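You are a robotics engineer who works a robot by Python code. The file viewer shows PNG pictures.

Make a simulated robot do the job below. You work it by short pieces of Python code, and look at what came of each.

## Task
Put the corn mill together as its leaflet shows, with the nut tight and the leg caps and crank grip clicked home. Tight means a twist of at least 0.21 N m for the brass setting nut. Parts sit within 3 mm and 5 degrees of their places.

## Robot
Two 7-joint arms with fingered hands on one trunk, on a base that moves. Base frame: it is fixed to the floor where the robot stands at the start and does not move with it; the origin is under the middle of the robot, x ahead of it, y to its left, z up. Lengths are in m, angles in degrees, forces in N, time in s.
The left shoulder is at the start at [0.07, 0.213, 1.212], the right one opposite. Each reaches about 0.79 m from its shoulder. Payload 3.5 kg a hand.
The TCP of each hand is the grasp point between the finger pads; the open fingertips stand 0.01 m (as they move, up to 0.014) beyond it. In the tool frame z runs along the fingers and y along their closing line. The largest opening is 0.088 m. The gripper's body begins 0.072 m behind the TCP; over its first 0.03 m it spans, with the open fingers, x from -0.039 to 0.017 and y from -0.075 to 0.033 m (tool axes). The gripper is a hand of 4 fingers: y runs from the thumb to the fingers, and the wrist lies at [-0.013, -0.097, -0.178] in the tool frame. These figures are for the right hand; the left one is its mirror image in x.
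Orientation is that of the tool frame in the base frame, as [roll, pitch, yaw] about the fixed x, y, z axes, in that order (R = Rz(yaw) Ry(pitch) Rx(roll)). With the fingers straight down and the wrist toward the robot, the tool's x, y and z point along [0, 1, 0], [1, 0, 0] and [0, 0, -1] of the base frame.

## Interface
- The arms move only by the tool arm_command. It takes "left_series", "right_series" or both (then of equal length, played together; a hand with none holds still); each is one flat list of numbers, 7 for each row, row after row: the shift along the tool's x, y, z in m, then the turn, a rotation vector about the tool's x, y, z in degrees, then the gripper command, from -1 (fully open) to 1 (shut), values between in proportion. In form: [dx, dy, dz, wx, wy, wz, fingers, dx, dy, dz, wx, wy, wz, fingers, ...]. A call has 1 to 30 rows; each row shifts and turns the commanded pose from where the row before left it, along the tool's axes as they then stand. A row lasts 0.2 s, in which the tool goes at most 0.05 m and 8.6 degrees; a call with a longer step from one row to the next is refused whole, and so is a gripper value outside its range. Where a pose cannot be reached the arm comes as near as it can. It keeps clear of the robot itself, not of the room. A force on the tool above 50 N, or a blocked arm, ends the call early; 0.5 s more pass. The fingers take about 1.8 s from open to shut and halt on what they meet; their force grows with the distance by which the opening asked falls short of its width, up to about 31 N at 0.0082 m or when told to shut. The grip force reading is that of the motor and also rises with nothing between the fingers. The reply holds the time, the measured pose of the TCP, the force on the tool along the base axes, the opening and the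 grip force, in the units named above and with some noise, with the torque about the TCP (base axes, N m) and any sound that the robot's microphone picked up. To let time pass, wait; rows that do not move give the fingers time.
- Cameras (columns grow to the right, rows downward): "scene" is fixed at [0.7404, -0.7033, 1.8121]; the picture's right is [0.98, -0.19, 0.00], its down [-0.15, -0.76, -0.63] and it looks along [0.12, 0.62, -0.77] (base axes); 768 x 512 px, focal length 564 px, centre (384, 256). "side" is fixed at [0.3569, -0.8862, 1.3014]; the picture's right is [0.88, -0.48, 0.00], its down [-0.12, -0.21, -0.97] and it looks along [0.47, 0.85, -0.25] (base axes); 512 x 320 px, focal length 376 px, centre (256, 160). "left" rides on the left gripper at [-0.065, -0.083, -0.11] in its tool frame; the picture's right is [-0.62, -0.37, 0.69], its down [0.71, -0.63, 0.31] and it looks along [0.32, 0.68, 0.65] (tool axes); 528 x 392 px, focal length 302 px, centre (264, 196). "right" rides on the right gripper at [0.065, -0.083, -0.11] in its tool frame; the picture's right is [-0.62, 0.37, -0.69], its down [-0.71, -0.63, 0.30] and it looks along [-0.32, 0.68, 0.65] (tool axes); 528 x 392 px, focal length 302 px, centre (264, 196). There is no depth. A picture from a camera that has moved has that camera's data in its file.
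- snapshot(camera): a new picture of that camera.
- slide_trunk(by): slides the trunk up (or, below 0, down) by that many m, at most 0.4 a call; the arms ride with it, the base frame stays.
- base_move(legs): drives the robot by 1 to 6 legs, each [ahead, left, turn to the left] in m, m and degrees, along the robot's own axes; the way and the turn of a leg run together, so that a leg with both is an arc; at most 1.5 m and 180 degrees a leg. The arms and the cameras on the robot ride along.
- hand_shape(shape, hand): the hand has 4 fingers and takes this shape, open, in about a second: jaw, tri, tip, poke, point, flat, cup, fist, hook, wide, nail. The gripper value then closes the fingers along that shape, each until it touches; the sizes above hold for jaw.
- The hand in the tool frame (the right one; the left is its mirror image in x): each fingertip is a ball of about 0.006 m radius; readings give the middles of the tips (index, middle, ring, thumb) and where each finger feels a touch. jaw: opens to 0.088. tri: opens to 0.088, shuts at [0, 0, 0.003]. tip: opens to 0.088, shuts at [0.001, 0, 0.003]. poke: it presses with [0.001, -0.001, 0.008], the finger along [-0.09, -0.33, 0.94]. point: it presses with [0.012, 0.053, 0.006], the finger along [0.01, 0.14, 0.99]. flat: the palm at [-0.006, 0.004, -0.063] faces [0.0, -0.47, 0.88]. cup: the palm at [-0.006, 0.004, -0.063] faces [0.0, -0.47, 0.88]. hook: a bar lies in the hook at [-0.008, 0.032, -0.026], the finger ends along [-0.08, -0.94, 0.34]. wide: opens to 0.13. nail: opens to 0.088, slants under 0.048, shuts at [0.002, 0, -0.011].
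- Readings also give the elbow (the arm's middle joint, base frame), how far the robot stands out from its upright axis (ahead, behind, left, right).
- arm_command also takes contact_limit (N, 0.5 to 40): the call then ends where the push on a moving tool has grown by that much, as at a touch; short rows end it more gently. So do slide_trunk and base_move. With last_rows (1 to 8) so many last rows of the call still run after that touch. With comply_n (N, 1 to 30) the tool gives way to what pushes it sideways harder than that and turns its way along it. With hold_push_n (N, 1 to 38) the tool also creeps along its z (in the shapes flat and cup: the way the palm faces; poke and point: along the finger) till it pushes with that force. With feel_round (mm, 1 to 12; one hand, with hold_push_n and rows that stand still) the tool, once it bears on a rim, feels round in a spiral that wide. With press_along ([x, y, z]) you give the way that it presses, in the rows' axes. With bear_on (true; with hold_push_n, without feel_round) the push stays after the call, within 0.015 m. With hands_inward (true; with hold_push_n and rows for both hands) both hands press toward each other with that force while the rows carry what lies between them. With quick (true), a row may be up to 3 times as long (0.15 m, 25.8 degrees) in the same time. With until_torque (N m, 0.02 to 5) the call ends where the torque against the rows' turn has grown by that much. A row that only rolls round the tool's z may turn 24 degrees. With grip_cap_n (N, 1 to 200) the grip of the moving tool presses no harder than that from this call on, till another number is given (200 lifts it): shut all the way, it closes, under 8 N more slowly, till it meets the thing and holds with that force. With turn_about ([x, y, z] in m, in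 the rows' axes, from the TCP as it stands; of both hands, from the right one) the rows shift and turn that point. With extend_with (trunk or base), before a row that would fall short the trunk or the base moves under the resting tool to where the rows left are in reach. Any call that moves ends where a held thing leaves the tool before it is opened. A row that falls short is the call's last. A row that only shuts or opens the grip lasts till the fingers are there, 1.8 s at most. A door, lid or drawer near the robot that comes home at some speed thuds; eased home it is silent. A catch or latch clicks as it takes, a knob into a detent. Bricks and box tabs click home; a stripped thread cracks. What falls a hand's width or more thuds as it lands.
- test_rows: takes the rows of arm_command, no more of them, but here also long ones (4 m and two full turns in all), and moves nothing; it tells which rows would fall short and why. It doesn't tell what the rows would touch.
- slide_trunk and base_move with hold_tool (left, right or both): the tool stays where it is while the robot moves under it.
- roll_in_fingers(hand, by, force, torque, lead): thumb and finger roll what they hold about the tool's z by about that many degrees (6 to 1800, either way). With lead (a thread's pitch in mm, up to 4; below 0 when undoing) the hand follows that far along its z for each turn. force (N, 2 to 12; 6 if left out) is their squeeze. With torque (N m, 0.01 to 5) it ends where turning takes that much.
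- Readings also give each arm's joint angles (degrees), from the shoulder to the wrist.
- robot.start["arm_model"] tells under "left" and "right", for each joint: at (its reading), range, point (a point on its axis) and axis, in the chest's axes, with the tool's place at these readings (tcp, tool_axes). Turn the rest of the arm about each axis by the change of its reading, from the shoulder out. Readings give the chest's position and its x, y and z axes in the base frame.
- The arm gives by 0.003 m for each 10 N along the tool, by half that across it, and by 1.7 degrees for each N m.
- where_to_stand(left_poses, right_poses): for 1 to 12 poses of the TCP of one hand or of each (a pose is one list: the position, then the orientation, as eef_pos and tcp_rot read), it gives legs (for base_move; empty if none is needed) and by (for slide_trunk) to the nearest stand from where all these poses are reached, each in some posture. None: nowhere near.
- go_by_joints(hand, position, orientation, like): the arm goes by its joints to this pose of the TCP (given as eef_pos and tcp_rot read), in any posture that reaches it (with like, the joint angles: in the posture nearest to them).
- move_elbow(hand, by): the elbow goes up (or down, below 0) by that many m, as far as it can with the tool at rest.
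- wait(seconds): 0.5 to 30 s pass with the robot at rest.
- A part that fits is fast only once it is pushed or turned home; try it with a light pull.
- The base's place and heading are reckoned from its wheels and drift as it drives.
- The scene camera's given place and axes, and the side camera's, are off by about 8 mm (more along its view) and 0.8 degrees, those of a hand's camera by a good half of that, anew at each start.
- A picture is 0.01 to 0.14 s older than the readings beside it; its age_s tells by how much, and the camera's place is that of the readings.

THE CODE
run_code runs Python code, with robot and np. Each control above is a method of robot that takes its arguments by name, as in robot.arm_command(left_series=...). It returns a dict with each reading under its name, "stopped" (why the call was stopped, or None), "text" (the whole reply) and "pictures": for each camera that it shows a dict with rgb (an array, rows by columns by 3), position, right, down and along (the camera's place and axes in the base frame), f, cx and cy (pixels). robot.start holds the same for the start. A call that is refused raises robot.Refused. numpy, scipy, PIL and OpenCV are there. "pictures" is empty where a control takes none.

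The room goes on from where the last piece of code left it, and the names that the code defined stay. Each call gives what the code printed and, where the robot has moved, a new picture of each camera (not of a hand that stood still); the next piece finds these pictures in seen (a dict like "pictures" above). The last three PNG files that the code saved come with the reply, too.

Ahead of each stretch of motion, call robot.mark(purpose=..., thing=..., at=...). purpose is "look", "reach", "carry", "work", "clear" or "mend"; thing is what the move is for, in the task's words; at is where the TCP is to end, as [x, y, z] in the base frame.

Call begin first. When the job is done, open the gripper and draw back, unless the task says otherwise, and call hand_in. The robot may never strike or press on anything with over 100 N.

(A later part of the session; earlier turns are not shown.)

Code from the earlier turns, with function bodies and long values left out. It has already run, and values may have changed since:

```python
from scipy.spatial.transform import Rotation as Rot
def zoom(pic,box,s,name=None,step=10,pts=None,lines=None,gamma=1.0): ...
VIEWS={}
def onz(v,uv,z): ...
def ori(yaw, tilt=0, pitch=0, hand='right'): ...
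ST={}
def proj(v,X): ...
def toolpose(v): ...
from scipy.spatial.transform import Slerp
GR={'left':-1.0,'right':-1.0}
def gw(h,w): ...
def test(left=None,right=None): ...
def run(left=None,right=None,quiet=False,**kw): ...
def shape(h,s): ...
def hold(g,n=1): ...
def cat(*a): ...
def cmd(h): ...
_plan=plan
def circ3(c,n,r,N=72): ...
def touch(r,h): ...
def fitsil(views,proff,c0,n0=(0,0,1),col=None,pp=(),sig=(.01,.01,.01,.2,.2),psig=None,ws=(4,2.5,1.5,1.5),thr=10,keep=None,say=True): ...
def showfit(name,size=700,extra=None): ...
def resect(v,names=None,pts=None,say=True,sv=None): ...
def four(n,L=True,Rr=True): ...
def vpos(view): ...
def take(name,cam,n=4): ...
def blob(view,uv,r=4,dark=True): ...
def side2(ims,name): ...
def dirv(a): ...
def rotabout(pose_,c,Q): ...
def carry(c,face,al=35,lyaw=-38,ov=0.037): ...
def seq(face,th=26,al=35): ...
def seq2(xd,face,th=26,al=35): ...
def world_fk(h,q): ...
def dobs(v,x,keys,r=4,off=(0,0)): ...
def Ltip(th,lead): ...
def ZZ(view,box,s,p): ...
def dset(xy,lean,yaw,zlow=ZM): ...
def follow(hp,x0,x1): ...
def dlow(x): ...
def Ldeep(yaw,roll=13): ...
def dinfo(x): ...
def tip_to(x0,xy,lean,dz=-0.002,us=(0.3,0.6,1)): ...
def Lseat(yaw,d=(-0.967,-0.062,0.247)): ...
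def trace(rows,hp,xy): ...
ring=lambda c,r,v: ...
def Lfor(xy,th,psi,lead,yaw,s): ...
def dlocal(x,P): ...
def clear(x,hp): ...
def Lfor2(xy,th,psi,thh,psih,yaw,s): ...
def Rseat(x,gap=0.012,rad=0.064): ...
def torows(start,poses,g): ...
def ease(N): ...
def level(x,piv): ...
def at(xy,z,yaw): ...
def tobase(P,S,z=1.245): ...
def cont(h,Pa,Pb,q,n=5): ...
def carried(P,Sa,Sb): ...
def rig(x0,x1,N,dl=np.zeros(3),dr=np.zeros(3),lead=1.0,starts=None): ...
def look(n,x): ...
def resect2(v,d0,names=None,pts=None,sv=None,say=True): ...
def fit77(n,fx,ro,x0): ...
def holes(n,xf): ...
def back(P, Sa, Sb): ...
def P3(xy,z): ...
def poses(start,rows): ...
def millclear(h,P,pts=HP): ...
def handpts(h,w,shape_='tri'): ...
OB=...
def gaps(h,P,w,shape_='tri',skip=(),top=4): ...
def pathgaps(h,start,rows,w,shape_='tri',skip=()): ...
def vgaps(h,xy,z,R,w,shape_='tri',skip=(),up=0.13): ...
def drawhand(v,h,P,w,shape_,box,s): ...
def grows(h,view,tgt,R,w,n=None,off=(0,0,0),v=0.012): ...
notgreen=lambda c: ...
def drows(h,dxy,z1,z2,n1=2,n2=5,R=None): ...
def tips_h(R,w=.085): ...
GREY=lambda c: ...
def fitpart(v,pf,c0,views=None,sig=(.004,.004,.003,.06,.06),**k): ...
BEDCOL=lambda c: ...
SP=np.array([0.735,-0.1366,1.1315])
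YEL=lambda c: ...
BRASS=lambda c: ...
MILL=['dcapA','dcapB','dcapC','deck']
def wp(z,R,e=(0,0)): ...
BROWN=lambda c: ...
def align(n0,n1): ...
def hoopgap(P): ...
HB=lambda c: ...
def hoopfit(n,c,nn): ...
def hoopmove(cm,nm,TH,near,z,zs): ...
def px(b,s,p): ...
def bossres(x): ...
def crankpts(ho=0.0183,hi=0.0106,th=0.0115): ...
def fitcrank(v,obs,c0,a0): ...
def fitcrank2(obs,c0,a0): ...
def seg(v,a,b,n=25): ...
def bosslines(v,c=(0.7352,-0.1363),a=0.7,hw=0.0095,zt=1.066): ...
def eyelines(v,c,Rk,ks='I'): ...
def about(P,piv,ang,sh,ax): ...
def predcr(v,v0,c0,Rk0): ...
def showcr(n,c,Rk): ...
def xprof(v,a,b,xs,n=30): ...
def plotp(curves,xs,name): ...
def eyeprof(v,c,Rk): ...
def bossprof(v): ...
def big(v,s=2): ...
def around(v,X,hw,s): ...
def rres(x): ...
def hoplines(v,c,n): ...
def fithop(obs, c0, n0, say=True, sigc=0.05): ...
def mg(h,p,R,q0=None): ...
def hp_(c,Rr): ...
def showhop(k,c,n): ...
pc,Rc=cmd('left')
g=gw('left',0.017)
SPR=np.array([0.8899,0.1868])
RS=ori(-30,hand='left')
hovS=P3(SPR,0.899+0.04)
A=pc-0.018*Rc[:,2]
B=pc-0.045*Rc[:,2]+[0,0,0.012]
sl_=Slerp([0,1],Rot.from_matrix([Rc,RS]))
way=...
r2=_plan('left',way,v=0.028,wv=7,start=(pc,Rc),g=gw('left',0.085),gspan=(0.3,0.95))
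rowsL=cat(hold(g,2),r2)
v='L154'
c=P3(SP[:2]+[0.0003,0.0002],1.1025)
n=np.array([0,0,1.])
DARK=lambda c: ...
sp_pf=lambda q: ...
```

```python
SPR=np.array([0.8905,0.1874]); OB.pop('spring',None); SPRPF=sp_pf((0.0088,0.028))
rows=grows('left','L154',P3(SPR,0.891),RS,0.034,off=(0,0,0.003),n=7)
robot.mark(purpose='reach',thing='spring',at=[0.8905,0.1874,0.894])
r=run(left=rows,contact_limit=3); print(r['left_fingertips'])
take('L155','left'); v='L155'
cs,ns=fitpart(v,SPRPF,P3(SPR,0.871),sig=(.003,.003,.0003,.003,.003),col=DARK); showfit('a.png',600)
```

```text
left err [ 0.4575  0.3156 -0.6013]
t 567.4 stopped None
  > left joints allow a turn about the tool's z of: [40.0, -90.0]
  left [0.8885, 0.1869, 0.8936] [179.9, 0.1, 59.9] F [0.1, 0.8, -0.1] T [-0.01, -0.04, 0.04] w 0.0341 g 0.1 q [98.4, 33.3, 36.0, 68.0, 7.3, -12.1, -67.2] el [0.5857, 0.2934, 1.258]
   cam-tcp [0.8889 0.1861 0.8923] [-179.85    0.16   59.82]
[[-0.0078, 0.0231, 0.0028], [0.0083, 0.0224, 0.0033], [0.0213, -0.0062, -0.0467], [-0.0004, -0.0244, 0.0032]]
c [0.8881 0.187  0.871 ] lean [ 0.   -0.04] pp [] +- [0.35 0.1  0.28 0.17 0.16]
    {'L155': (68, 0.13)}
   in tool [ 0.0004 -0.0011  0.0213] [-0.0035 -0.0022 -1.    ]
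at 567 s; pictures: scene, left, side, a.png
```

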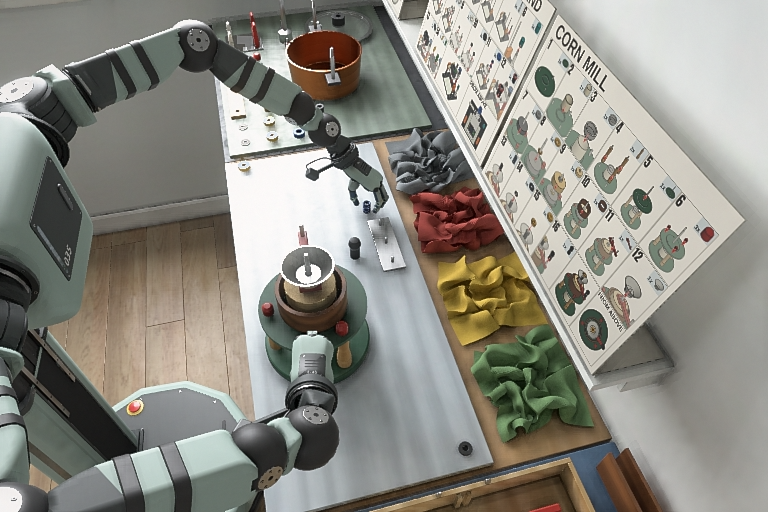

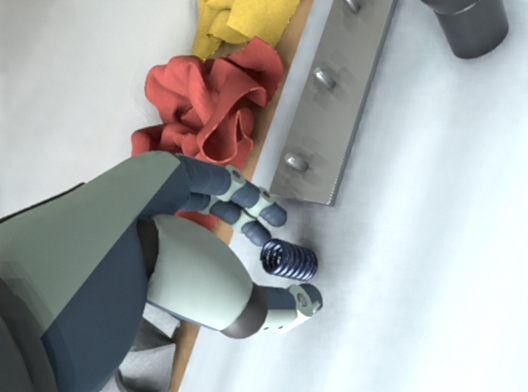

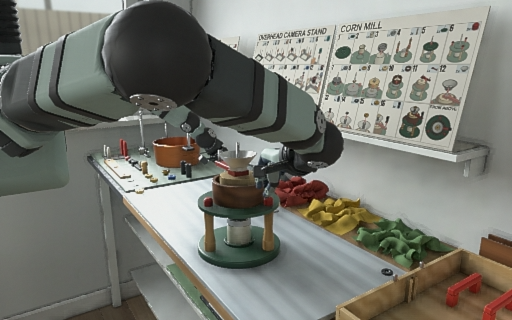

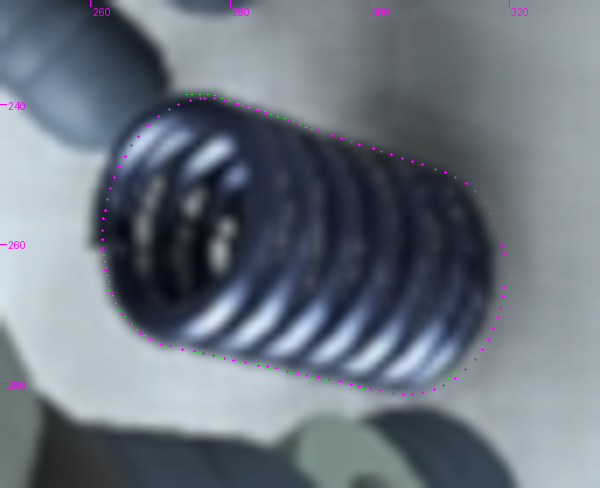

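```python
r=run(left=hold(1,3),grip_cap_n=8); touch(r,'left')
take('L156','left'); cs,ns=fitpart('L156',SPRPF,cs,sig=(.003,.003,.0003,.05,.05),col=DARK)
pc,Rc=cmd('left')
robot.mark(purpose='carry',thing='spring',at=[0.735,-0.1366,1.163])
r=run(left=_plan('left',[(pc+[-0.003,-0.003,0.045],Rc)],v=0.016,start=(pc,Rc))); touch(r,'left')
take('L157','left'); p6,R6=toolpose('L156'); p,R=toolpose('L157')
cs,ns=fitpart('L157',SPRPF,p+R@R6.T@(cs-p6),sig=(.002,.002,.0005,.05,.05),col=DARK); showfit('a.png',600)
```

```text
t 569.3 stopped None
  > left joints allow a turn about the tool's z of: [40.0, -90.0]
  left [0.8888, 0.1867, 0.8939] [179.9, 0.1, 59.9] F [0.0, 0.5, -0.1] T [-0.03, 0.02, 0.01] w 0.0089 g 5.5 q [98.4, 33.2, 36.1, 68.0, 7.3, -12.1, -67.2] el [0.5881, 0.2951, 1.258]
   cam-tcp [0.8893 0.186  0.8926] [-179.87    0.15   59.83]
[[-0.0068, 0.0103, 0.0044], [0.0079, 0.0106, 0.0043], [0.0211, -0.006, -0.05], [-0.0015, -0.0138, 0.0033]] ['left_touch: [[-0.0044, 0.0062, 0.004], [0.0052, 0.0079, 0.0036], -, [-0.0007, -0.0089, 0.0029]]']
c [0.889  0.1861 0.871 ] lean [ 0.02 -0.45] pp [] +- [0.45 0.92 0.3  1.64 2.46]
    {'L156': (15, 0.09)}
   in tool [ 0.     -0.0003  0.0216] [-0.0093  0.002  -1.    ]
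t 570.6 stopped None
  > left joints allow a turn about the tool's z of: [50.0, -100.0]
  left [0.8875, 0.1838, 0.9382] [179.9, 0.0, 59.9] F [-0.1, 1.0, 0.3] T [0.05, 0.0, -0.02] w 0.0094 g 5.5 q [105.6, 35.6, 37.1, 74.0, 12.7, -12.2, -67.3] el [0.5759, 0.3067, 1.2884]
   cam-tcp [0.887  0.1831 0.9374] [-179.93    0.23   59.92]
[[-0.0073, 0.01, 0.003], [0.0079, 0.0106, 0.0043], [0.0212, -0.0047, -0.0542], [-0.0001, -0.0136, 0.003]] ['left_touch: [[-0.0039, 0.0071, 0.0029], [0.0045, 0.0082, 0.0044], -, [-0.0005, -0.0086, 0.0033]]']
c [0.887  0.183  0.9159] lean [0.22 2.21] pp [] +- [0.46 0.18 0.49 2.29 1.2 ]
    {'L157': (49, 0.15)}
   in tool [-0.      0.0001  0.0216] [ 0.0313 -0.0173 -0.9994]
at 571 s; pictures: scene, left, side, a.png
```

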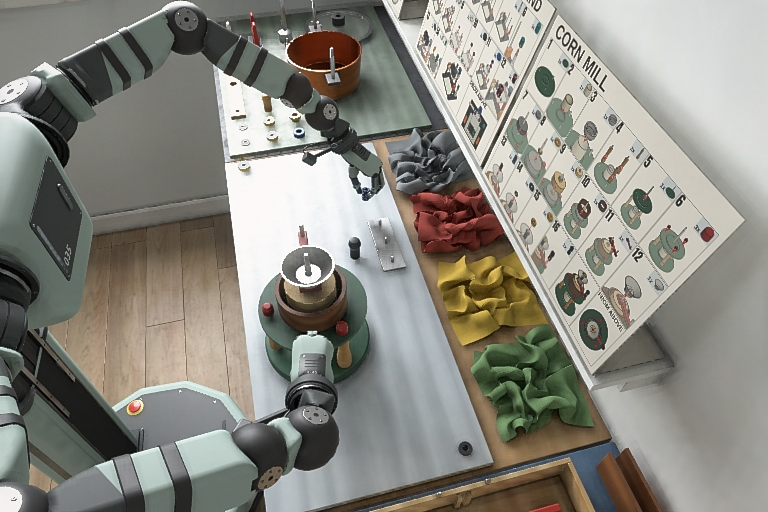

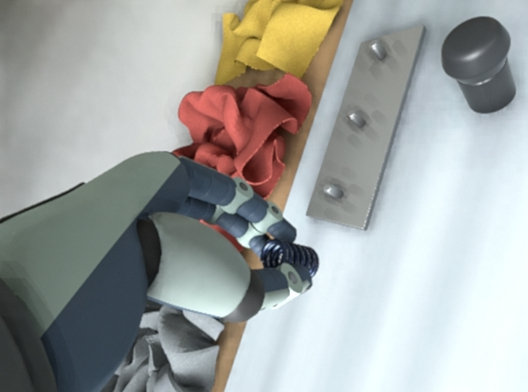

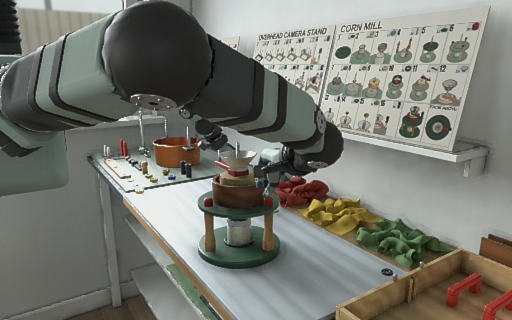

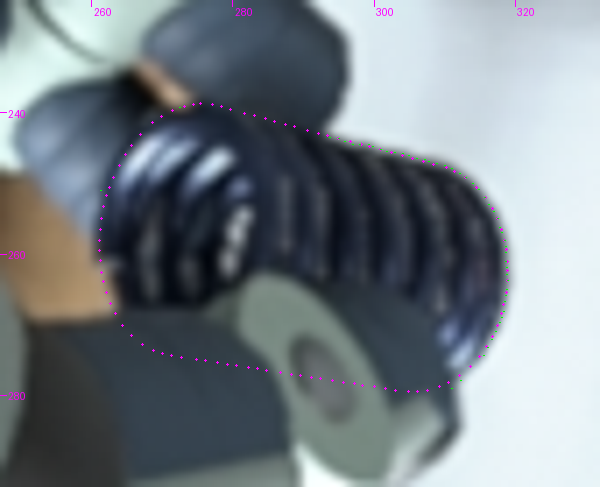

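```python
sT=np.array([0,0,0.0216]); pc,Rc=cmd('left'); q0=np.array(ST['left_joint angles'])
for yaw in (-20,-30,-40,-50,-60): print(yaw,[round(mg('left',P3(SP[:2],z),ori(yaw,hand='left'),q0)[0]) for z in (1.165,1.11)])
RM_=ori(-35,hand='left'); hov=P3([0.7353,-0.1366],1.1315+0.008)-RM_@sT
rowsL=_plan('left',[(np.array([0.85,0.11,1.07]),None),(np.array([0.775,-0.05,1.168]),RM_),(hov,RM_)],v=0.034,start=(pc,Rc)); t=test(rowsL); print(len(rowsL),pathgaps('left',(pc,Rc),rowsL,0.012))
if t['text'].startswith('every'):
    robot.mark(purpose='carry',thing='spring',at=[float(x) for x in hov])
    r=run(left=rowsL)
    four('158'); v='L158'; resect(v,MILL); resect('R158',MILL); R=toolpose(v)[1]; p=vpos(v); c=p+R@sT; n=-R[:,2]; print(c,n)
    def spl(v,c,n): return [proj(v,circ3(c,n,0.0085,36)),proj(v,circ3(c+0.028*n,n,0.0085,36)),proj(v,circ3(SP,[0,0,1],0.004,24))]
    def showsp(k,c,n):
        side2([zoom(VIEWS['L'+k],(250,220,360,330),6,lines=spl('L'+k,c,n)),zoom(VIEWS['R'+k],(285,60,355,130),9.4,lines=spl('R'+k,c,n))],'a.png')
        side2([zoom(VIEWS['sc'+k],(285,225,325,275),14,lines=spl('sc'+k,c,n)),zoom(VIEWS['sd'+k],(218,120,258,165),15.5,lines=spl('sd'+k,c,n))],'b.png')
    showsp('158',c,n)
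```

```text
-20 [25, 26]
-30 [30, 29]
-40 [33, 34]
-50 [36, 36]
-60 [38, 39]
TEST every row is in reach
left fingertips at the last pose, as now bent (base frame): [[0.739, -0.148, 1.158], [0.748, -0.136, 1.157], [0.744, -0.117, 1.215], [0.724, -0.129, 1.158]]
16 [(21, 'spindle', 15), (48, 'hopr', 15), (56, 'rack1', 0), (57, 'hopl', 15), (69, 'cpin', 11)]
t 575.0 stopped None
  > left joints allow a turn about the tool's z of: [140.0, -50.0]
  left [0.7344, -0.1357, 1.1608] [179.9, 0.3, 55.0] F [0.3, -0.1, -0.3] T [0.01, -0.01, -0.01] w 0.0103 g 5.4 q [138.0, 7.2, 62.6, 102.8, 41.5, -8.0, -21.3] el [0.5354, 0.1574, 1.4566]
   cam-tcp [ 0.7343 -0.1347  1.1599] [-179.93    0.18   55.1 ]
L158 dv [ 0.5 -0.9 -1.4] [-0.05 -0.    0.02] {'dcapA': (11, 0.91), 'dcapB': (33, 0.16), 'dcapC': (17, 0.26), 'deck': (74, 0.08)}
R158 dv [1.1 0.1 0.3] [ 0.03 -0.04 -0.07] {'dcapC': (32, 0.33), 'deck': (63, 0.09)}
[ 0.7347 -0.1356  1.1369] [0.0028 0.0019 1.    ]
at 575 s; pictures: scene, left, side, a.png, b.png
```

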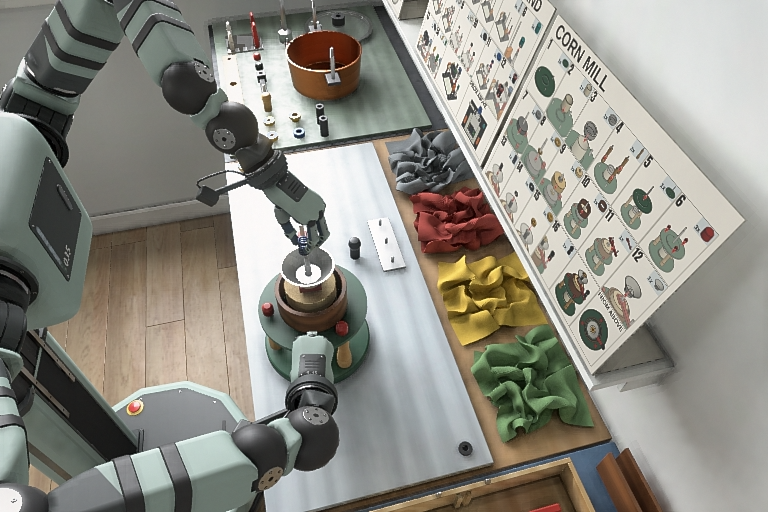

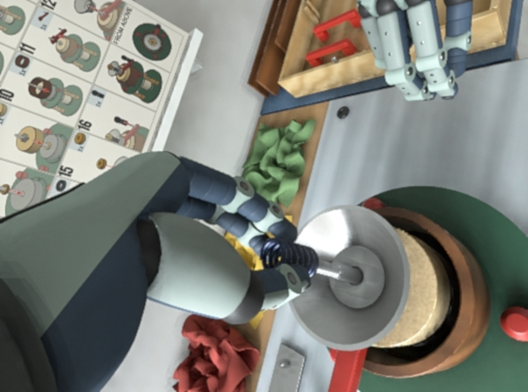

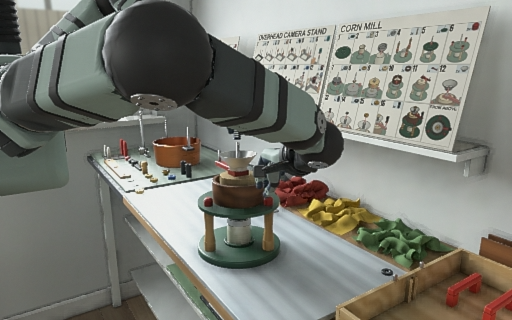

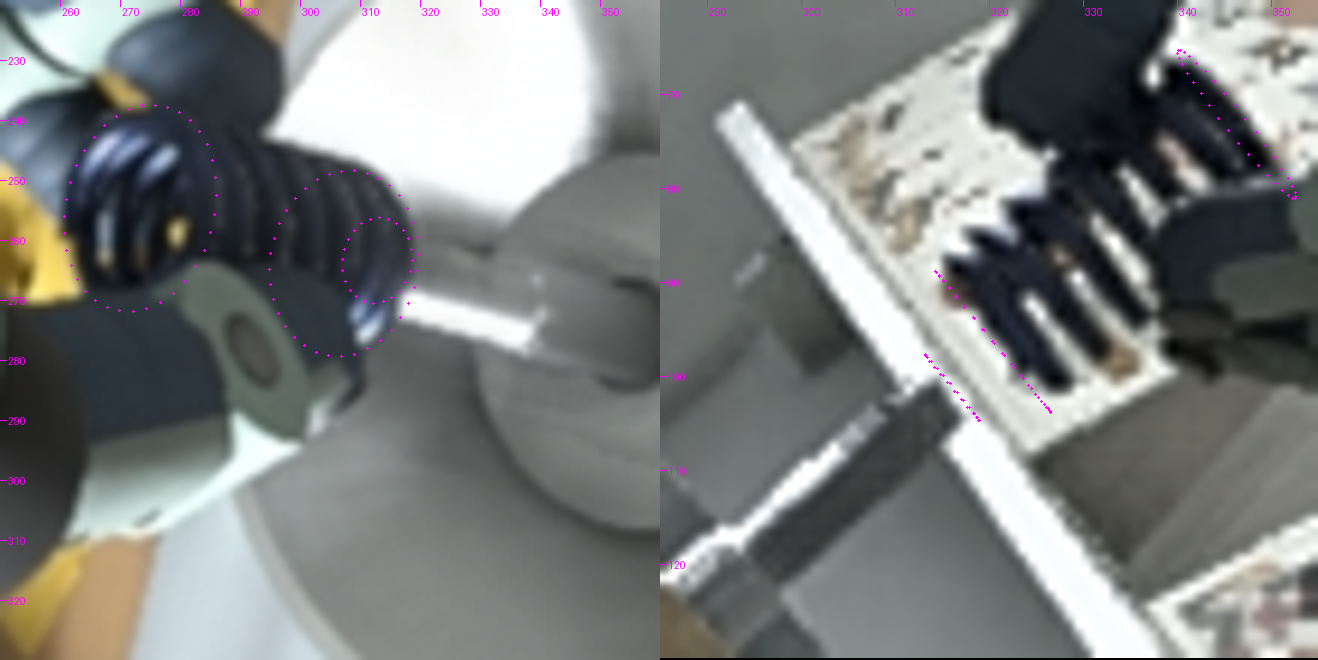

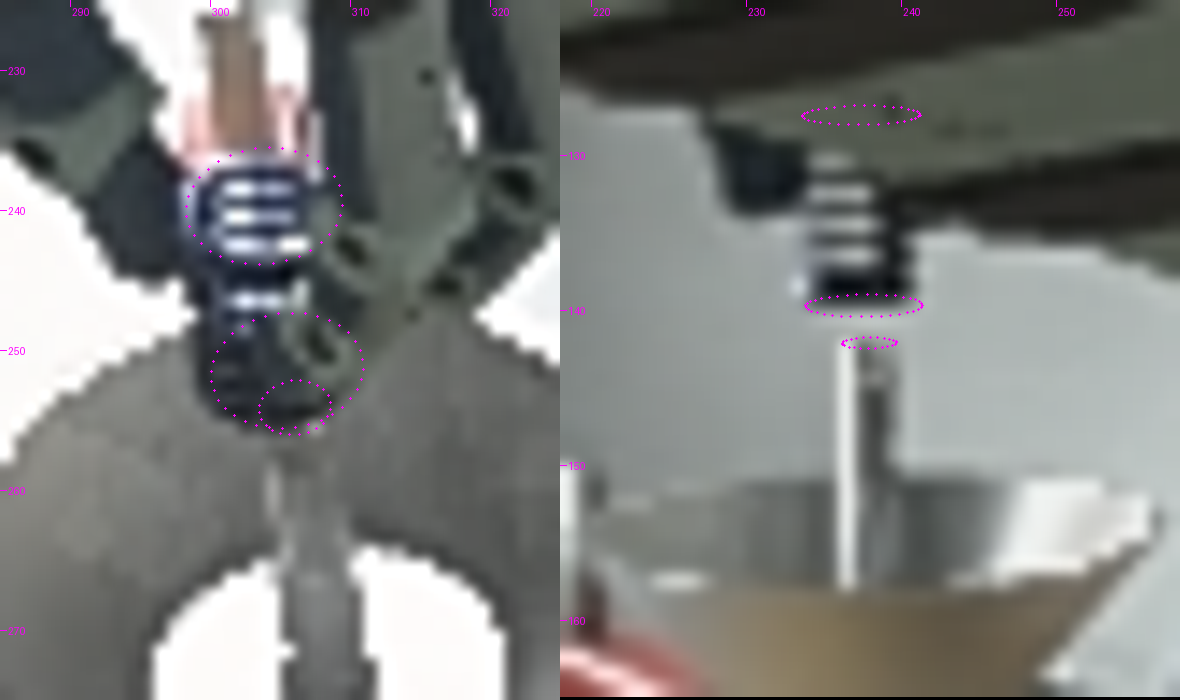

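```python
rows=drows('left',(0.0011,-0.0007),0.003,0.020,n1=1,n2=4)
robot.mark(purpose='carry',thing='spring',at=[0.735,-0.1366,1.103])
r=run(left=rows,contact_limit=2.5)
four('159'); v='L159'; resect(v,MILL); resect('R159',MILL); R=toolpose(v)[1]; p=vpos(v); c=p+R@sT; n=-R[:,2]; print(c,n)
showsp('159',c,n)
```

```text
t 576.4 stopped None
  > left joints allow a turn about the tool's z of: [140.0, -50.0]
  left [0.7365, -0.1365, 1.1398] [179.9, 0.3, 55.0] F [-0.1, 0.1, -0.1] T [-0.02, -0.03, 0.02] w 0.0103 g 5.7 q [135.9, 6.4, 61.3, 103.4, 40.3, -5.1, -21.2] el [0.5429, 0.1558, 1.4483]
   cam-tcp [ 0.736  -0.1358  1.1377] [-179.94    0.3    55.07]
L159 dv [ 1.2 -0.5 -0.7] [-0.04 -0.09  0.05] {'dcapA': (9, 0.09), 'dcapB': (36, 0.16), 'dcapC': (20, 0.18), 'deck': (78, 0.12)}
R159 dv [1.  0.2 0.3] [ 0.03 -0.03 -0.07] {'dcapC': (31, 0.34), 'deck': (64, 0.1)}
[ 0.7371 -0.1365  1.1154] [0.0038 0.0037 1.    ]
at 576 s; pictures: scene, left, side, a.png, b.png
```

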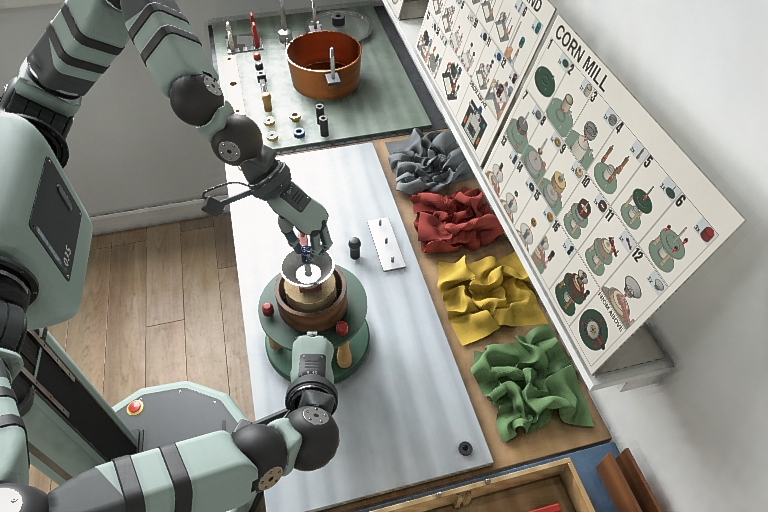

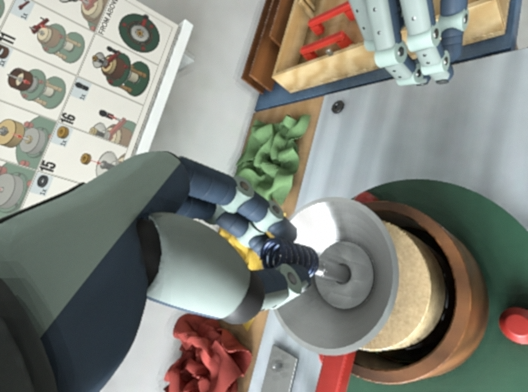

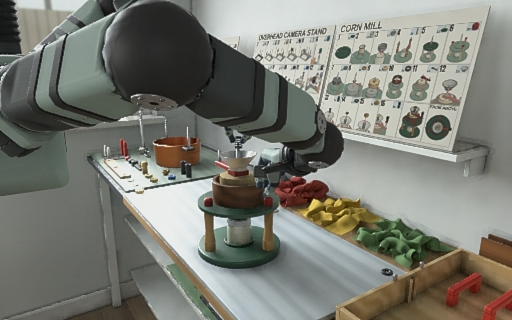

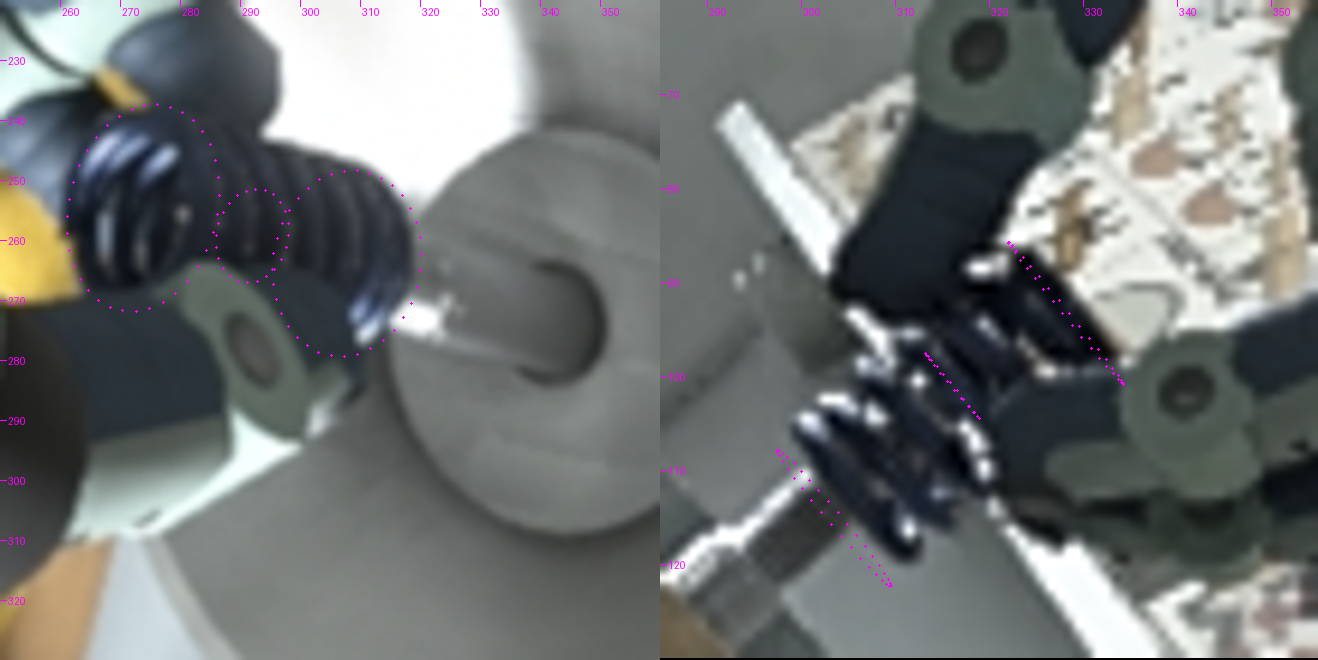

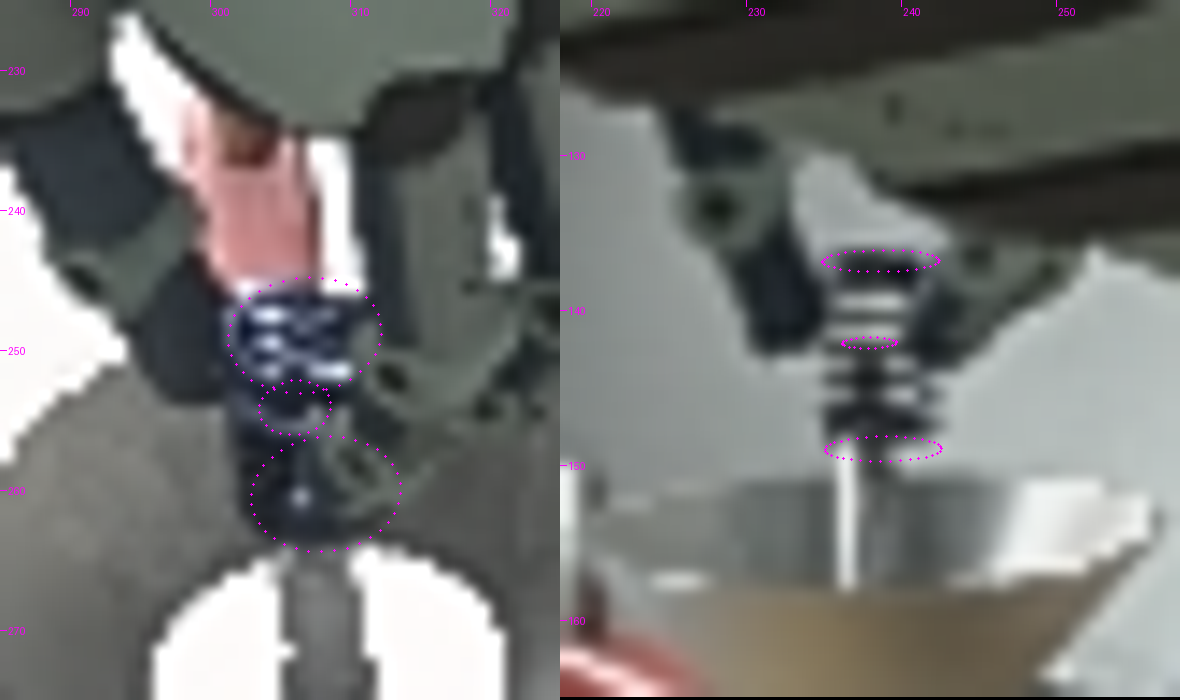

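```python
rows=drows('left',(-0.0008,0.0),0.004,0.039,n1=1,n2=7)
r=run(left=rows,contact_limit=2.5); touch(r,'left')
four('160'); v='L160'; resect(v,MILL); resect('R160',MILL); R=toolpose(v)[1]; p=vpos(v); c=p+R@sT; n=-R[:,2]; print(c,n)
showsp('160',c,n)
```

```text
t 578.9 stopped stopped in row 8 (left hand): the force on the tool changed by as much as was asked; the commanded pose now lies on the row's line, as far along as the tool got
  > left joints allow a turn about the tool's z of: [150.0, -50.0]
  > stopped in row 8 (left hand): the force on the tool changed by as much as was asked; the commanded pose now lies on the row's line, as far along as the tool got
  left [0.7351, -0.1367, 1.1032] [179.9, 0.3, 55.0] F [-0.3, 0.3, 0.3] T [0.0, -0.01, 0.04] w 0.0094 g 7.0 q [132.2, 5.1, 59.1, 105.1, 38.4, 0.3, -20.7] el [0.5579, 0.1484, 1.432]
   cam-tcp [ 0.7362 -0.1369  1.1018] [-179.95    0.2    54.97]
[[-0.0083, 0.0095, 0.0026], [0.0077, 0.0101, 0.0028], [0.0212, -0.0047, -0.0542], [-0.001, -0.0123, 0.0021]] ['left_touch: [[-0.005, 0.0053, 0.0028], [0.0034, 0.0069, 0.0037], -, [-0.0008, -0.0107, 0.002]]']
L160 dv [-0.1 -0.6 -0.9] [-0.03 -0.02  0.07] {'dcapB': (51, 0.3), 'dcapC': (20, 0.16), 'deck': (90, 0.14)}
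R160 dv [1.  0.2 0.4] [ 0.04 -0.04 -0.06] {'dcapC': (30, 0.34), 'deck': (64, 0.09)}
[ 0.7361 -0.1375  1.0793] [0.0026 0.0024 1.    ]
at 579 s; pictures: scene, left, side, a.png, b.png
```

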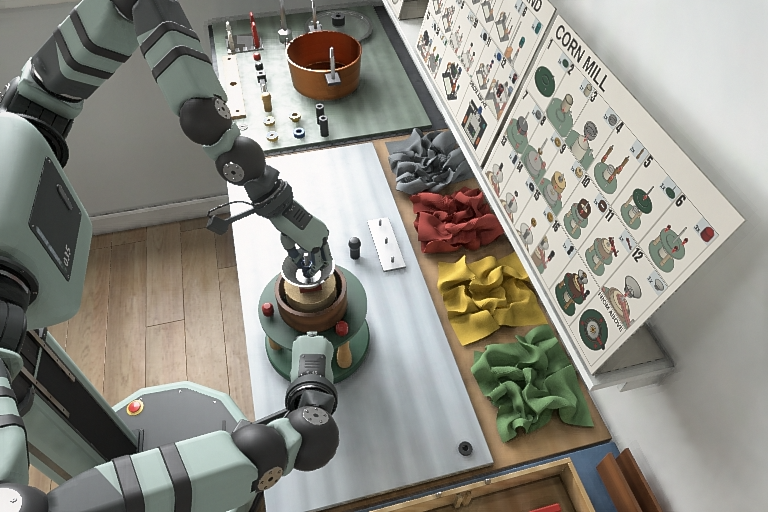

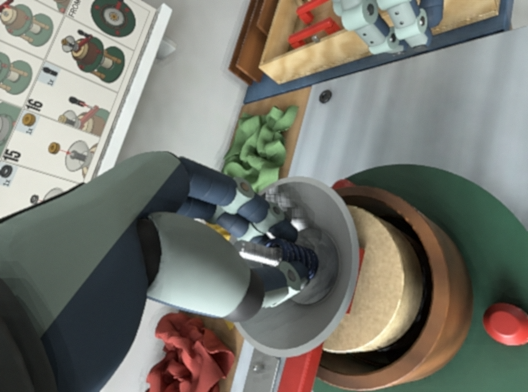

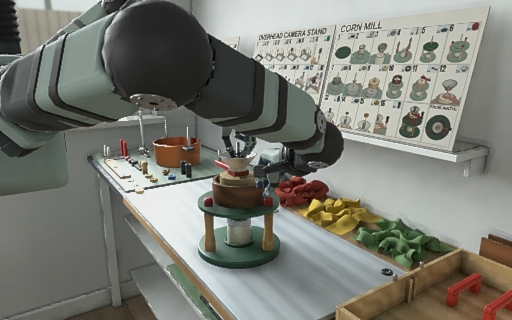

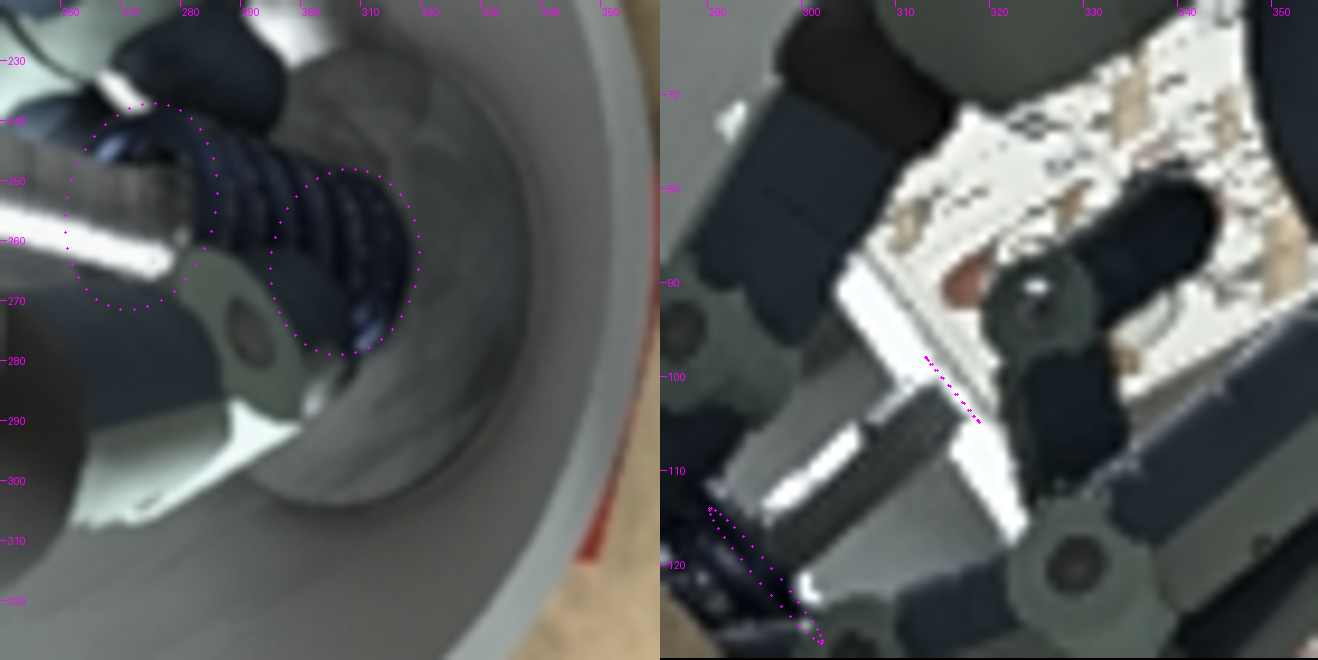

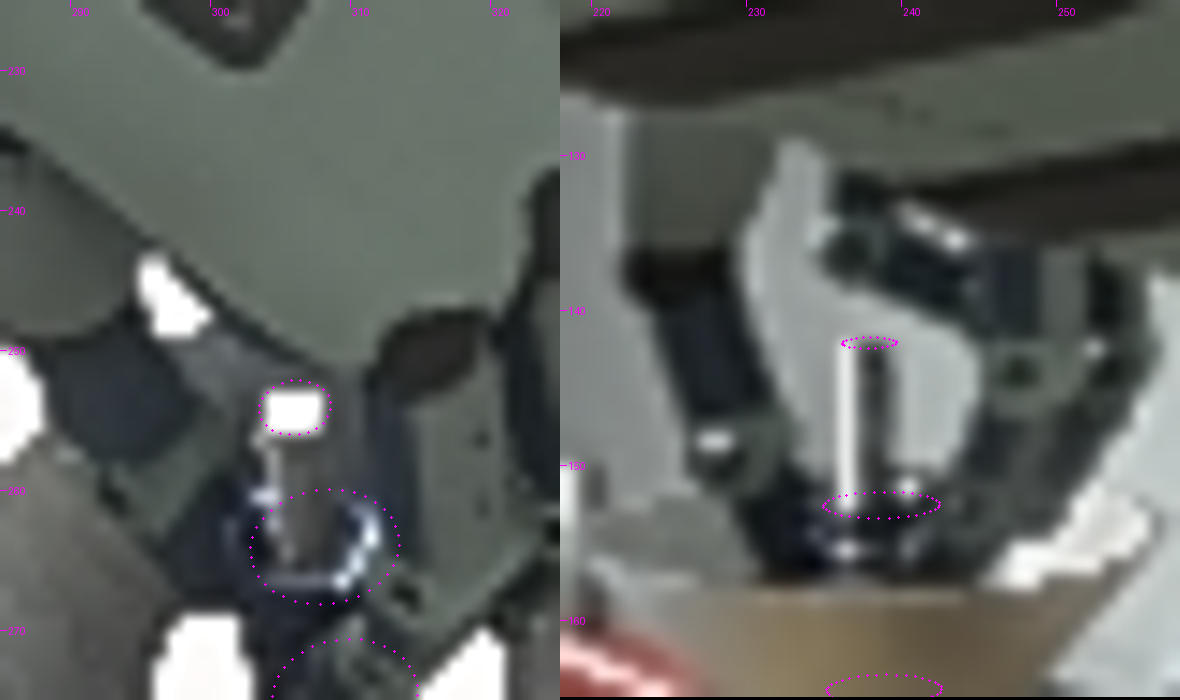

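```python
OB['spr2']=(SP[:2].copy(),0.009,1.08,1.109)
BW=np.array([0.9548,-0.3968]); NUT=np.array([0.6171,0.3847]); qR=np.array(ST['right_joint angles']); q0=np.array(ST['left_joint angles'])
for yaw in (-30,-15,0,15,30,45): print(yaw,[ (round(m),np.round(q).astype(int).tolist()) for m,q in [mg('right',P3(BW,z),ori(yaw),qR) for z in (0.92,0.876)]+[mg('right',P3(SP[:2],z),ori(yaw),qR) for z in (1.14,)]])
for yaw in (-45,-35,-20,0,15): print(yaw,[ (round(m),np.round(q).astype(int).tolist()) for m,q in [mg('left',P3(NUT,z),ori(yaw,hand='left'),q0) for z in (0.93,0.882)]])
print(onz('sc160',blob('sc160',(465,448.5)),0.875) if 1 else '')
zoom(VIEWS['sc160'],(440,420,500,480),12,'a.png',lines=[proj('sc160',circ3(P3(BW,0.875),[0,0,1],0.0125,36))])
```

```text
-30 [(39, [94, 16, 33, 41, 36, -7, -15]), (33, [88, 10, 14, 35, 24, -14, 2]), (19, [149, -4, 48, 110, 58, -17, 39])]
-15 [(44, [96, 21, 31, 47, 24, -8, -26]), (38, [89, 16, 18, 40, 14, -11, -15]), (24, [146, 6, 53, 115, 59, -7, 25])]
0 [(44, [96, 22, 23, 46, 9, -15, -33]), (35, [88, 17, 11, 37, -2, -17, -20]), (25, [142, 16, 57, 118, 59, 0, 7])]
15 [(36, [92, 24, 23, 38, -1, -26, -43]), (21, [80, 21, 31, 23, 1, -30, -48]), (26, [136, 26, 63, 118, 57, 2, -13])]
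30 [(-1, [79, 21, 37, 11, 0, -48, -63]), (-1, [79, 24, 39, 22, 0, -38, -66]), (27, [130, 34, 68, 117, 54, 0, -33])]
45 [(-1, [85, 26, 39, 25, 1, -48, -78]), (-1, [80, 26, 42, 25, 1, -44, -81]), (30, [124, 39, 74, 114, 53, -6, -53])]
-45 [(44, [67, 98, 91, 100, 40, -24, -127]), (45, [45, 94, 101, 96, 28, -24, -127])]
-35 [(40, [97, 102, 67, 104, 43, -15, -121]), (45, [118, 101, 39, 99, 38, -13, -125])]
-20 [(34, [114, 109, 56, 110, 46, -1, -110]), (38, [117, 106, 41, 106, 36, -1, -113])]
0 [(27, [130, 117, 48, 117, 54, 18, -95]), (31, [129, 115, 36, 113, 41, 19, -101])]
15 [(22, [138, 119, 43, 122, 60, 32, -80]), (27, [136, 120, 33, 117, 44, 33, -89])]
[ 0.9528 -0.3967  0.875 ]
at 579 s; pictures: a.png
```

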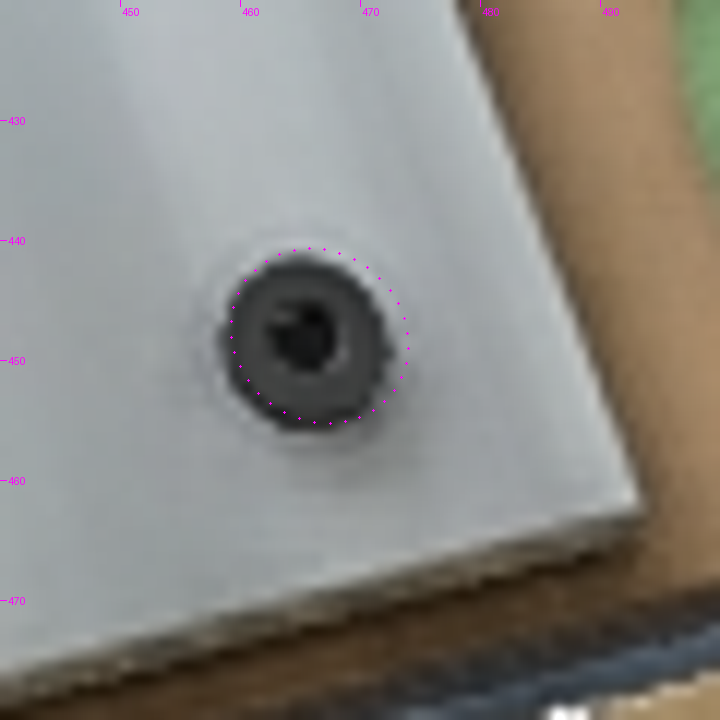

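```python
BW=np.array([0.9532,-0.3968])
pl,Rl=cmd('left'); pr,Rr=cmd('right'); g=gw('left',0.024); GR['left']=g
RN=ori(-35,hand='left'); hovN=P3(NUT,0.93); RWb=ori(-5); hovW=P3(BW,0.915)
wayL=[(pl+[0,0,0.045],Rl),(pl+[-0.012,0.05,0.07],Rl),(np.array([0.645,0.28,1.06]),RN),(hovN,RN)]
sl_=Slerp([0,1],Rot.from_matrix([Rr,RWb]))
wayR=[(np.array([0.84,-0.36,1.03]),sl_(0.6).as_matrix()),(np.array([0.94,-0.395,0.96]),RWb),(hovW,RWb)]
L_=_plan('left',wayL,v=0.034,start=(pl,Rl),g=gw('left',0.07),gspan=(0.25,0.95)); L_=cat(hold(g,2),L_)
R_=_plan('right',wayR,n=len(L_),start=(pr,Rr),g=gw('right',0.075),gspan=(0.2,0.95))
t=test(L_,R_); print(len(L_),len(R_),pathgaps('left',(pl,Rl),L_,0.024,skip=('hopr','hopl','spr2')),pathgaps('right',(pr,Rr),R_,0.05))
if t['text'].startswith('every') and len(L_)==len(R_):
    robot.mark(purpose='reach',thing='black washer',at=[float(x) for x in hovW])
    r=run(left=L_,right=R_); r=shape('right','nail')
    four('161')
    side2([zoom(VIEWS['L161'],(260,200,400,340),5),zoom(VIEWS['R161'],(130,200,270,340),5,lines=[proj('R161',circ3(P3(BW,0.875),[0,0,1],0.012,36))])],'a.png')
    zoom(VIEWS['sc161'],(272,215,347,305),9,'b.png')
```

```text
TEST every row is in reach
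left fingertips at the last pose, as now bent (base frame): [[0.62, 0.373, 0.928], [0.629, 0.385, 0.928], [0.626, 0.404, 0.985], [0.607, 0.391, 0.929]]
right fingertips at the last pose, as now bent (base frame): [[0.966, -0.391, 0.912], [0.965, -0.404, 0.911], [0.946, -0.417, 0.962], [0.942, -0.395, 0.913]]
24 24 [(6, 'spindle', 0), (26, 'runboss', 0), (36, 'nut', 23), (37, 'run', 0), (49, 'hoop', 0)] [(35, 'mat', 23), (70, 'hoop', 0), (78, 'hopr', 0), (82, 'run', 0), (85, 'deck', 0)]
t 584.8 stopped None
  > left joints allow a turn about the tool's z of: [150.0, -70.0]
  > right joints allow a turn about the tool's z of: [40.0, -30.0]
  left [0.6171, 0.3863, 0.9314] [-180.0, -0.1, 55.1] F [-0.3, -0.4, -0.1] T [0.03, 0.02, 0.05] w 0.0702 g 0.1 q [136.5, 110.7, 44.6, 103.1, 62.9, -8.0, -127.8] el [0.2832, 0.4304, 1.1669]
   cam-tcp [0.6166 0.3865 0.93  ] [-179.95   -0.11   55.18]
t 584.8 stopped None
  > left joints allow a turn about the tool's z of: [150.0, -70.0]
  > right joints allow a turn about the tool's z of: [40.0, -30.0]
  right [0.9537, -0.395, 0.9152] [-179.9, 0.1, 85.1] F [0.4, -0.4, -0.7] T [0.01, -0.01, 0.02] w 0.0762 g 0.0 q [94.2, 25.8, 38.5, 46.2, 22.4, -9.7, -42.5] el [0.6031, -0.3903, 1.2448]
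   cam-tcp [ 0.9536 -0.3964  0.9159] [-179.88    0.32   84.99]
right nail 0.0813 [[-0.0002, 0.0479, 0.0026], [-0.0074, -0.0019, -0.0361], [-0.0211, -0.0059, -0.0471], [0.0, -0.0498, 0.0005]]
at 586 s; pictures: scene, right, left, side, a.png, b.png
```

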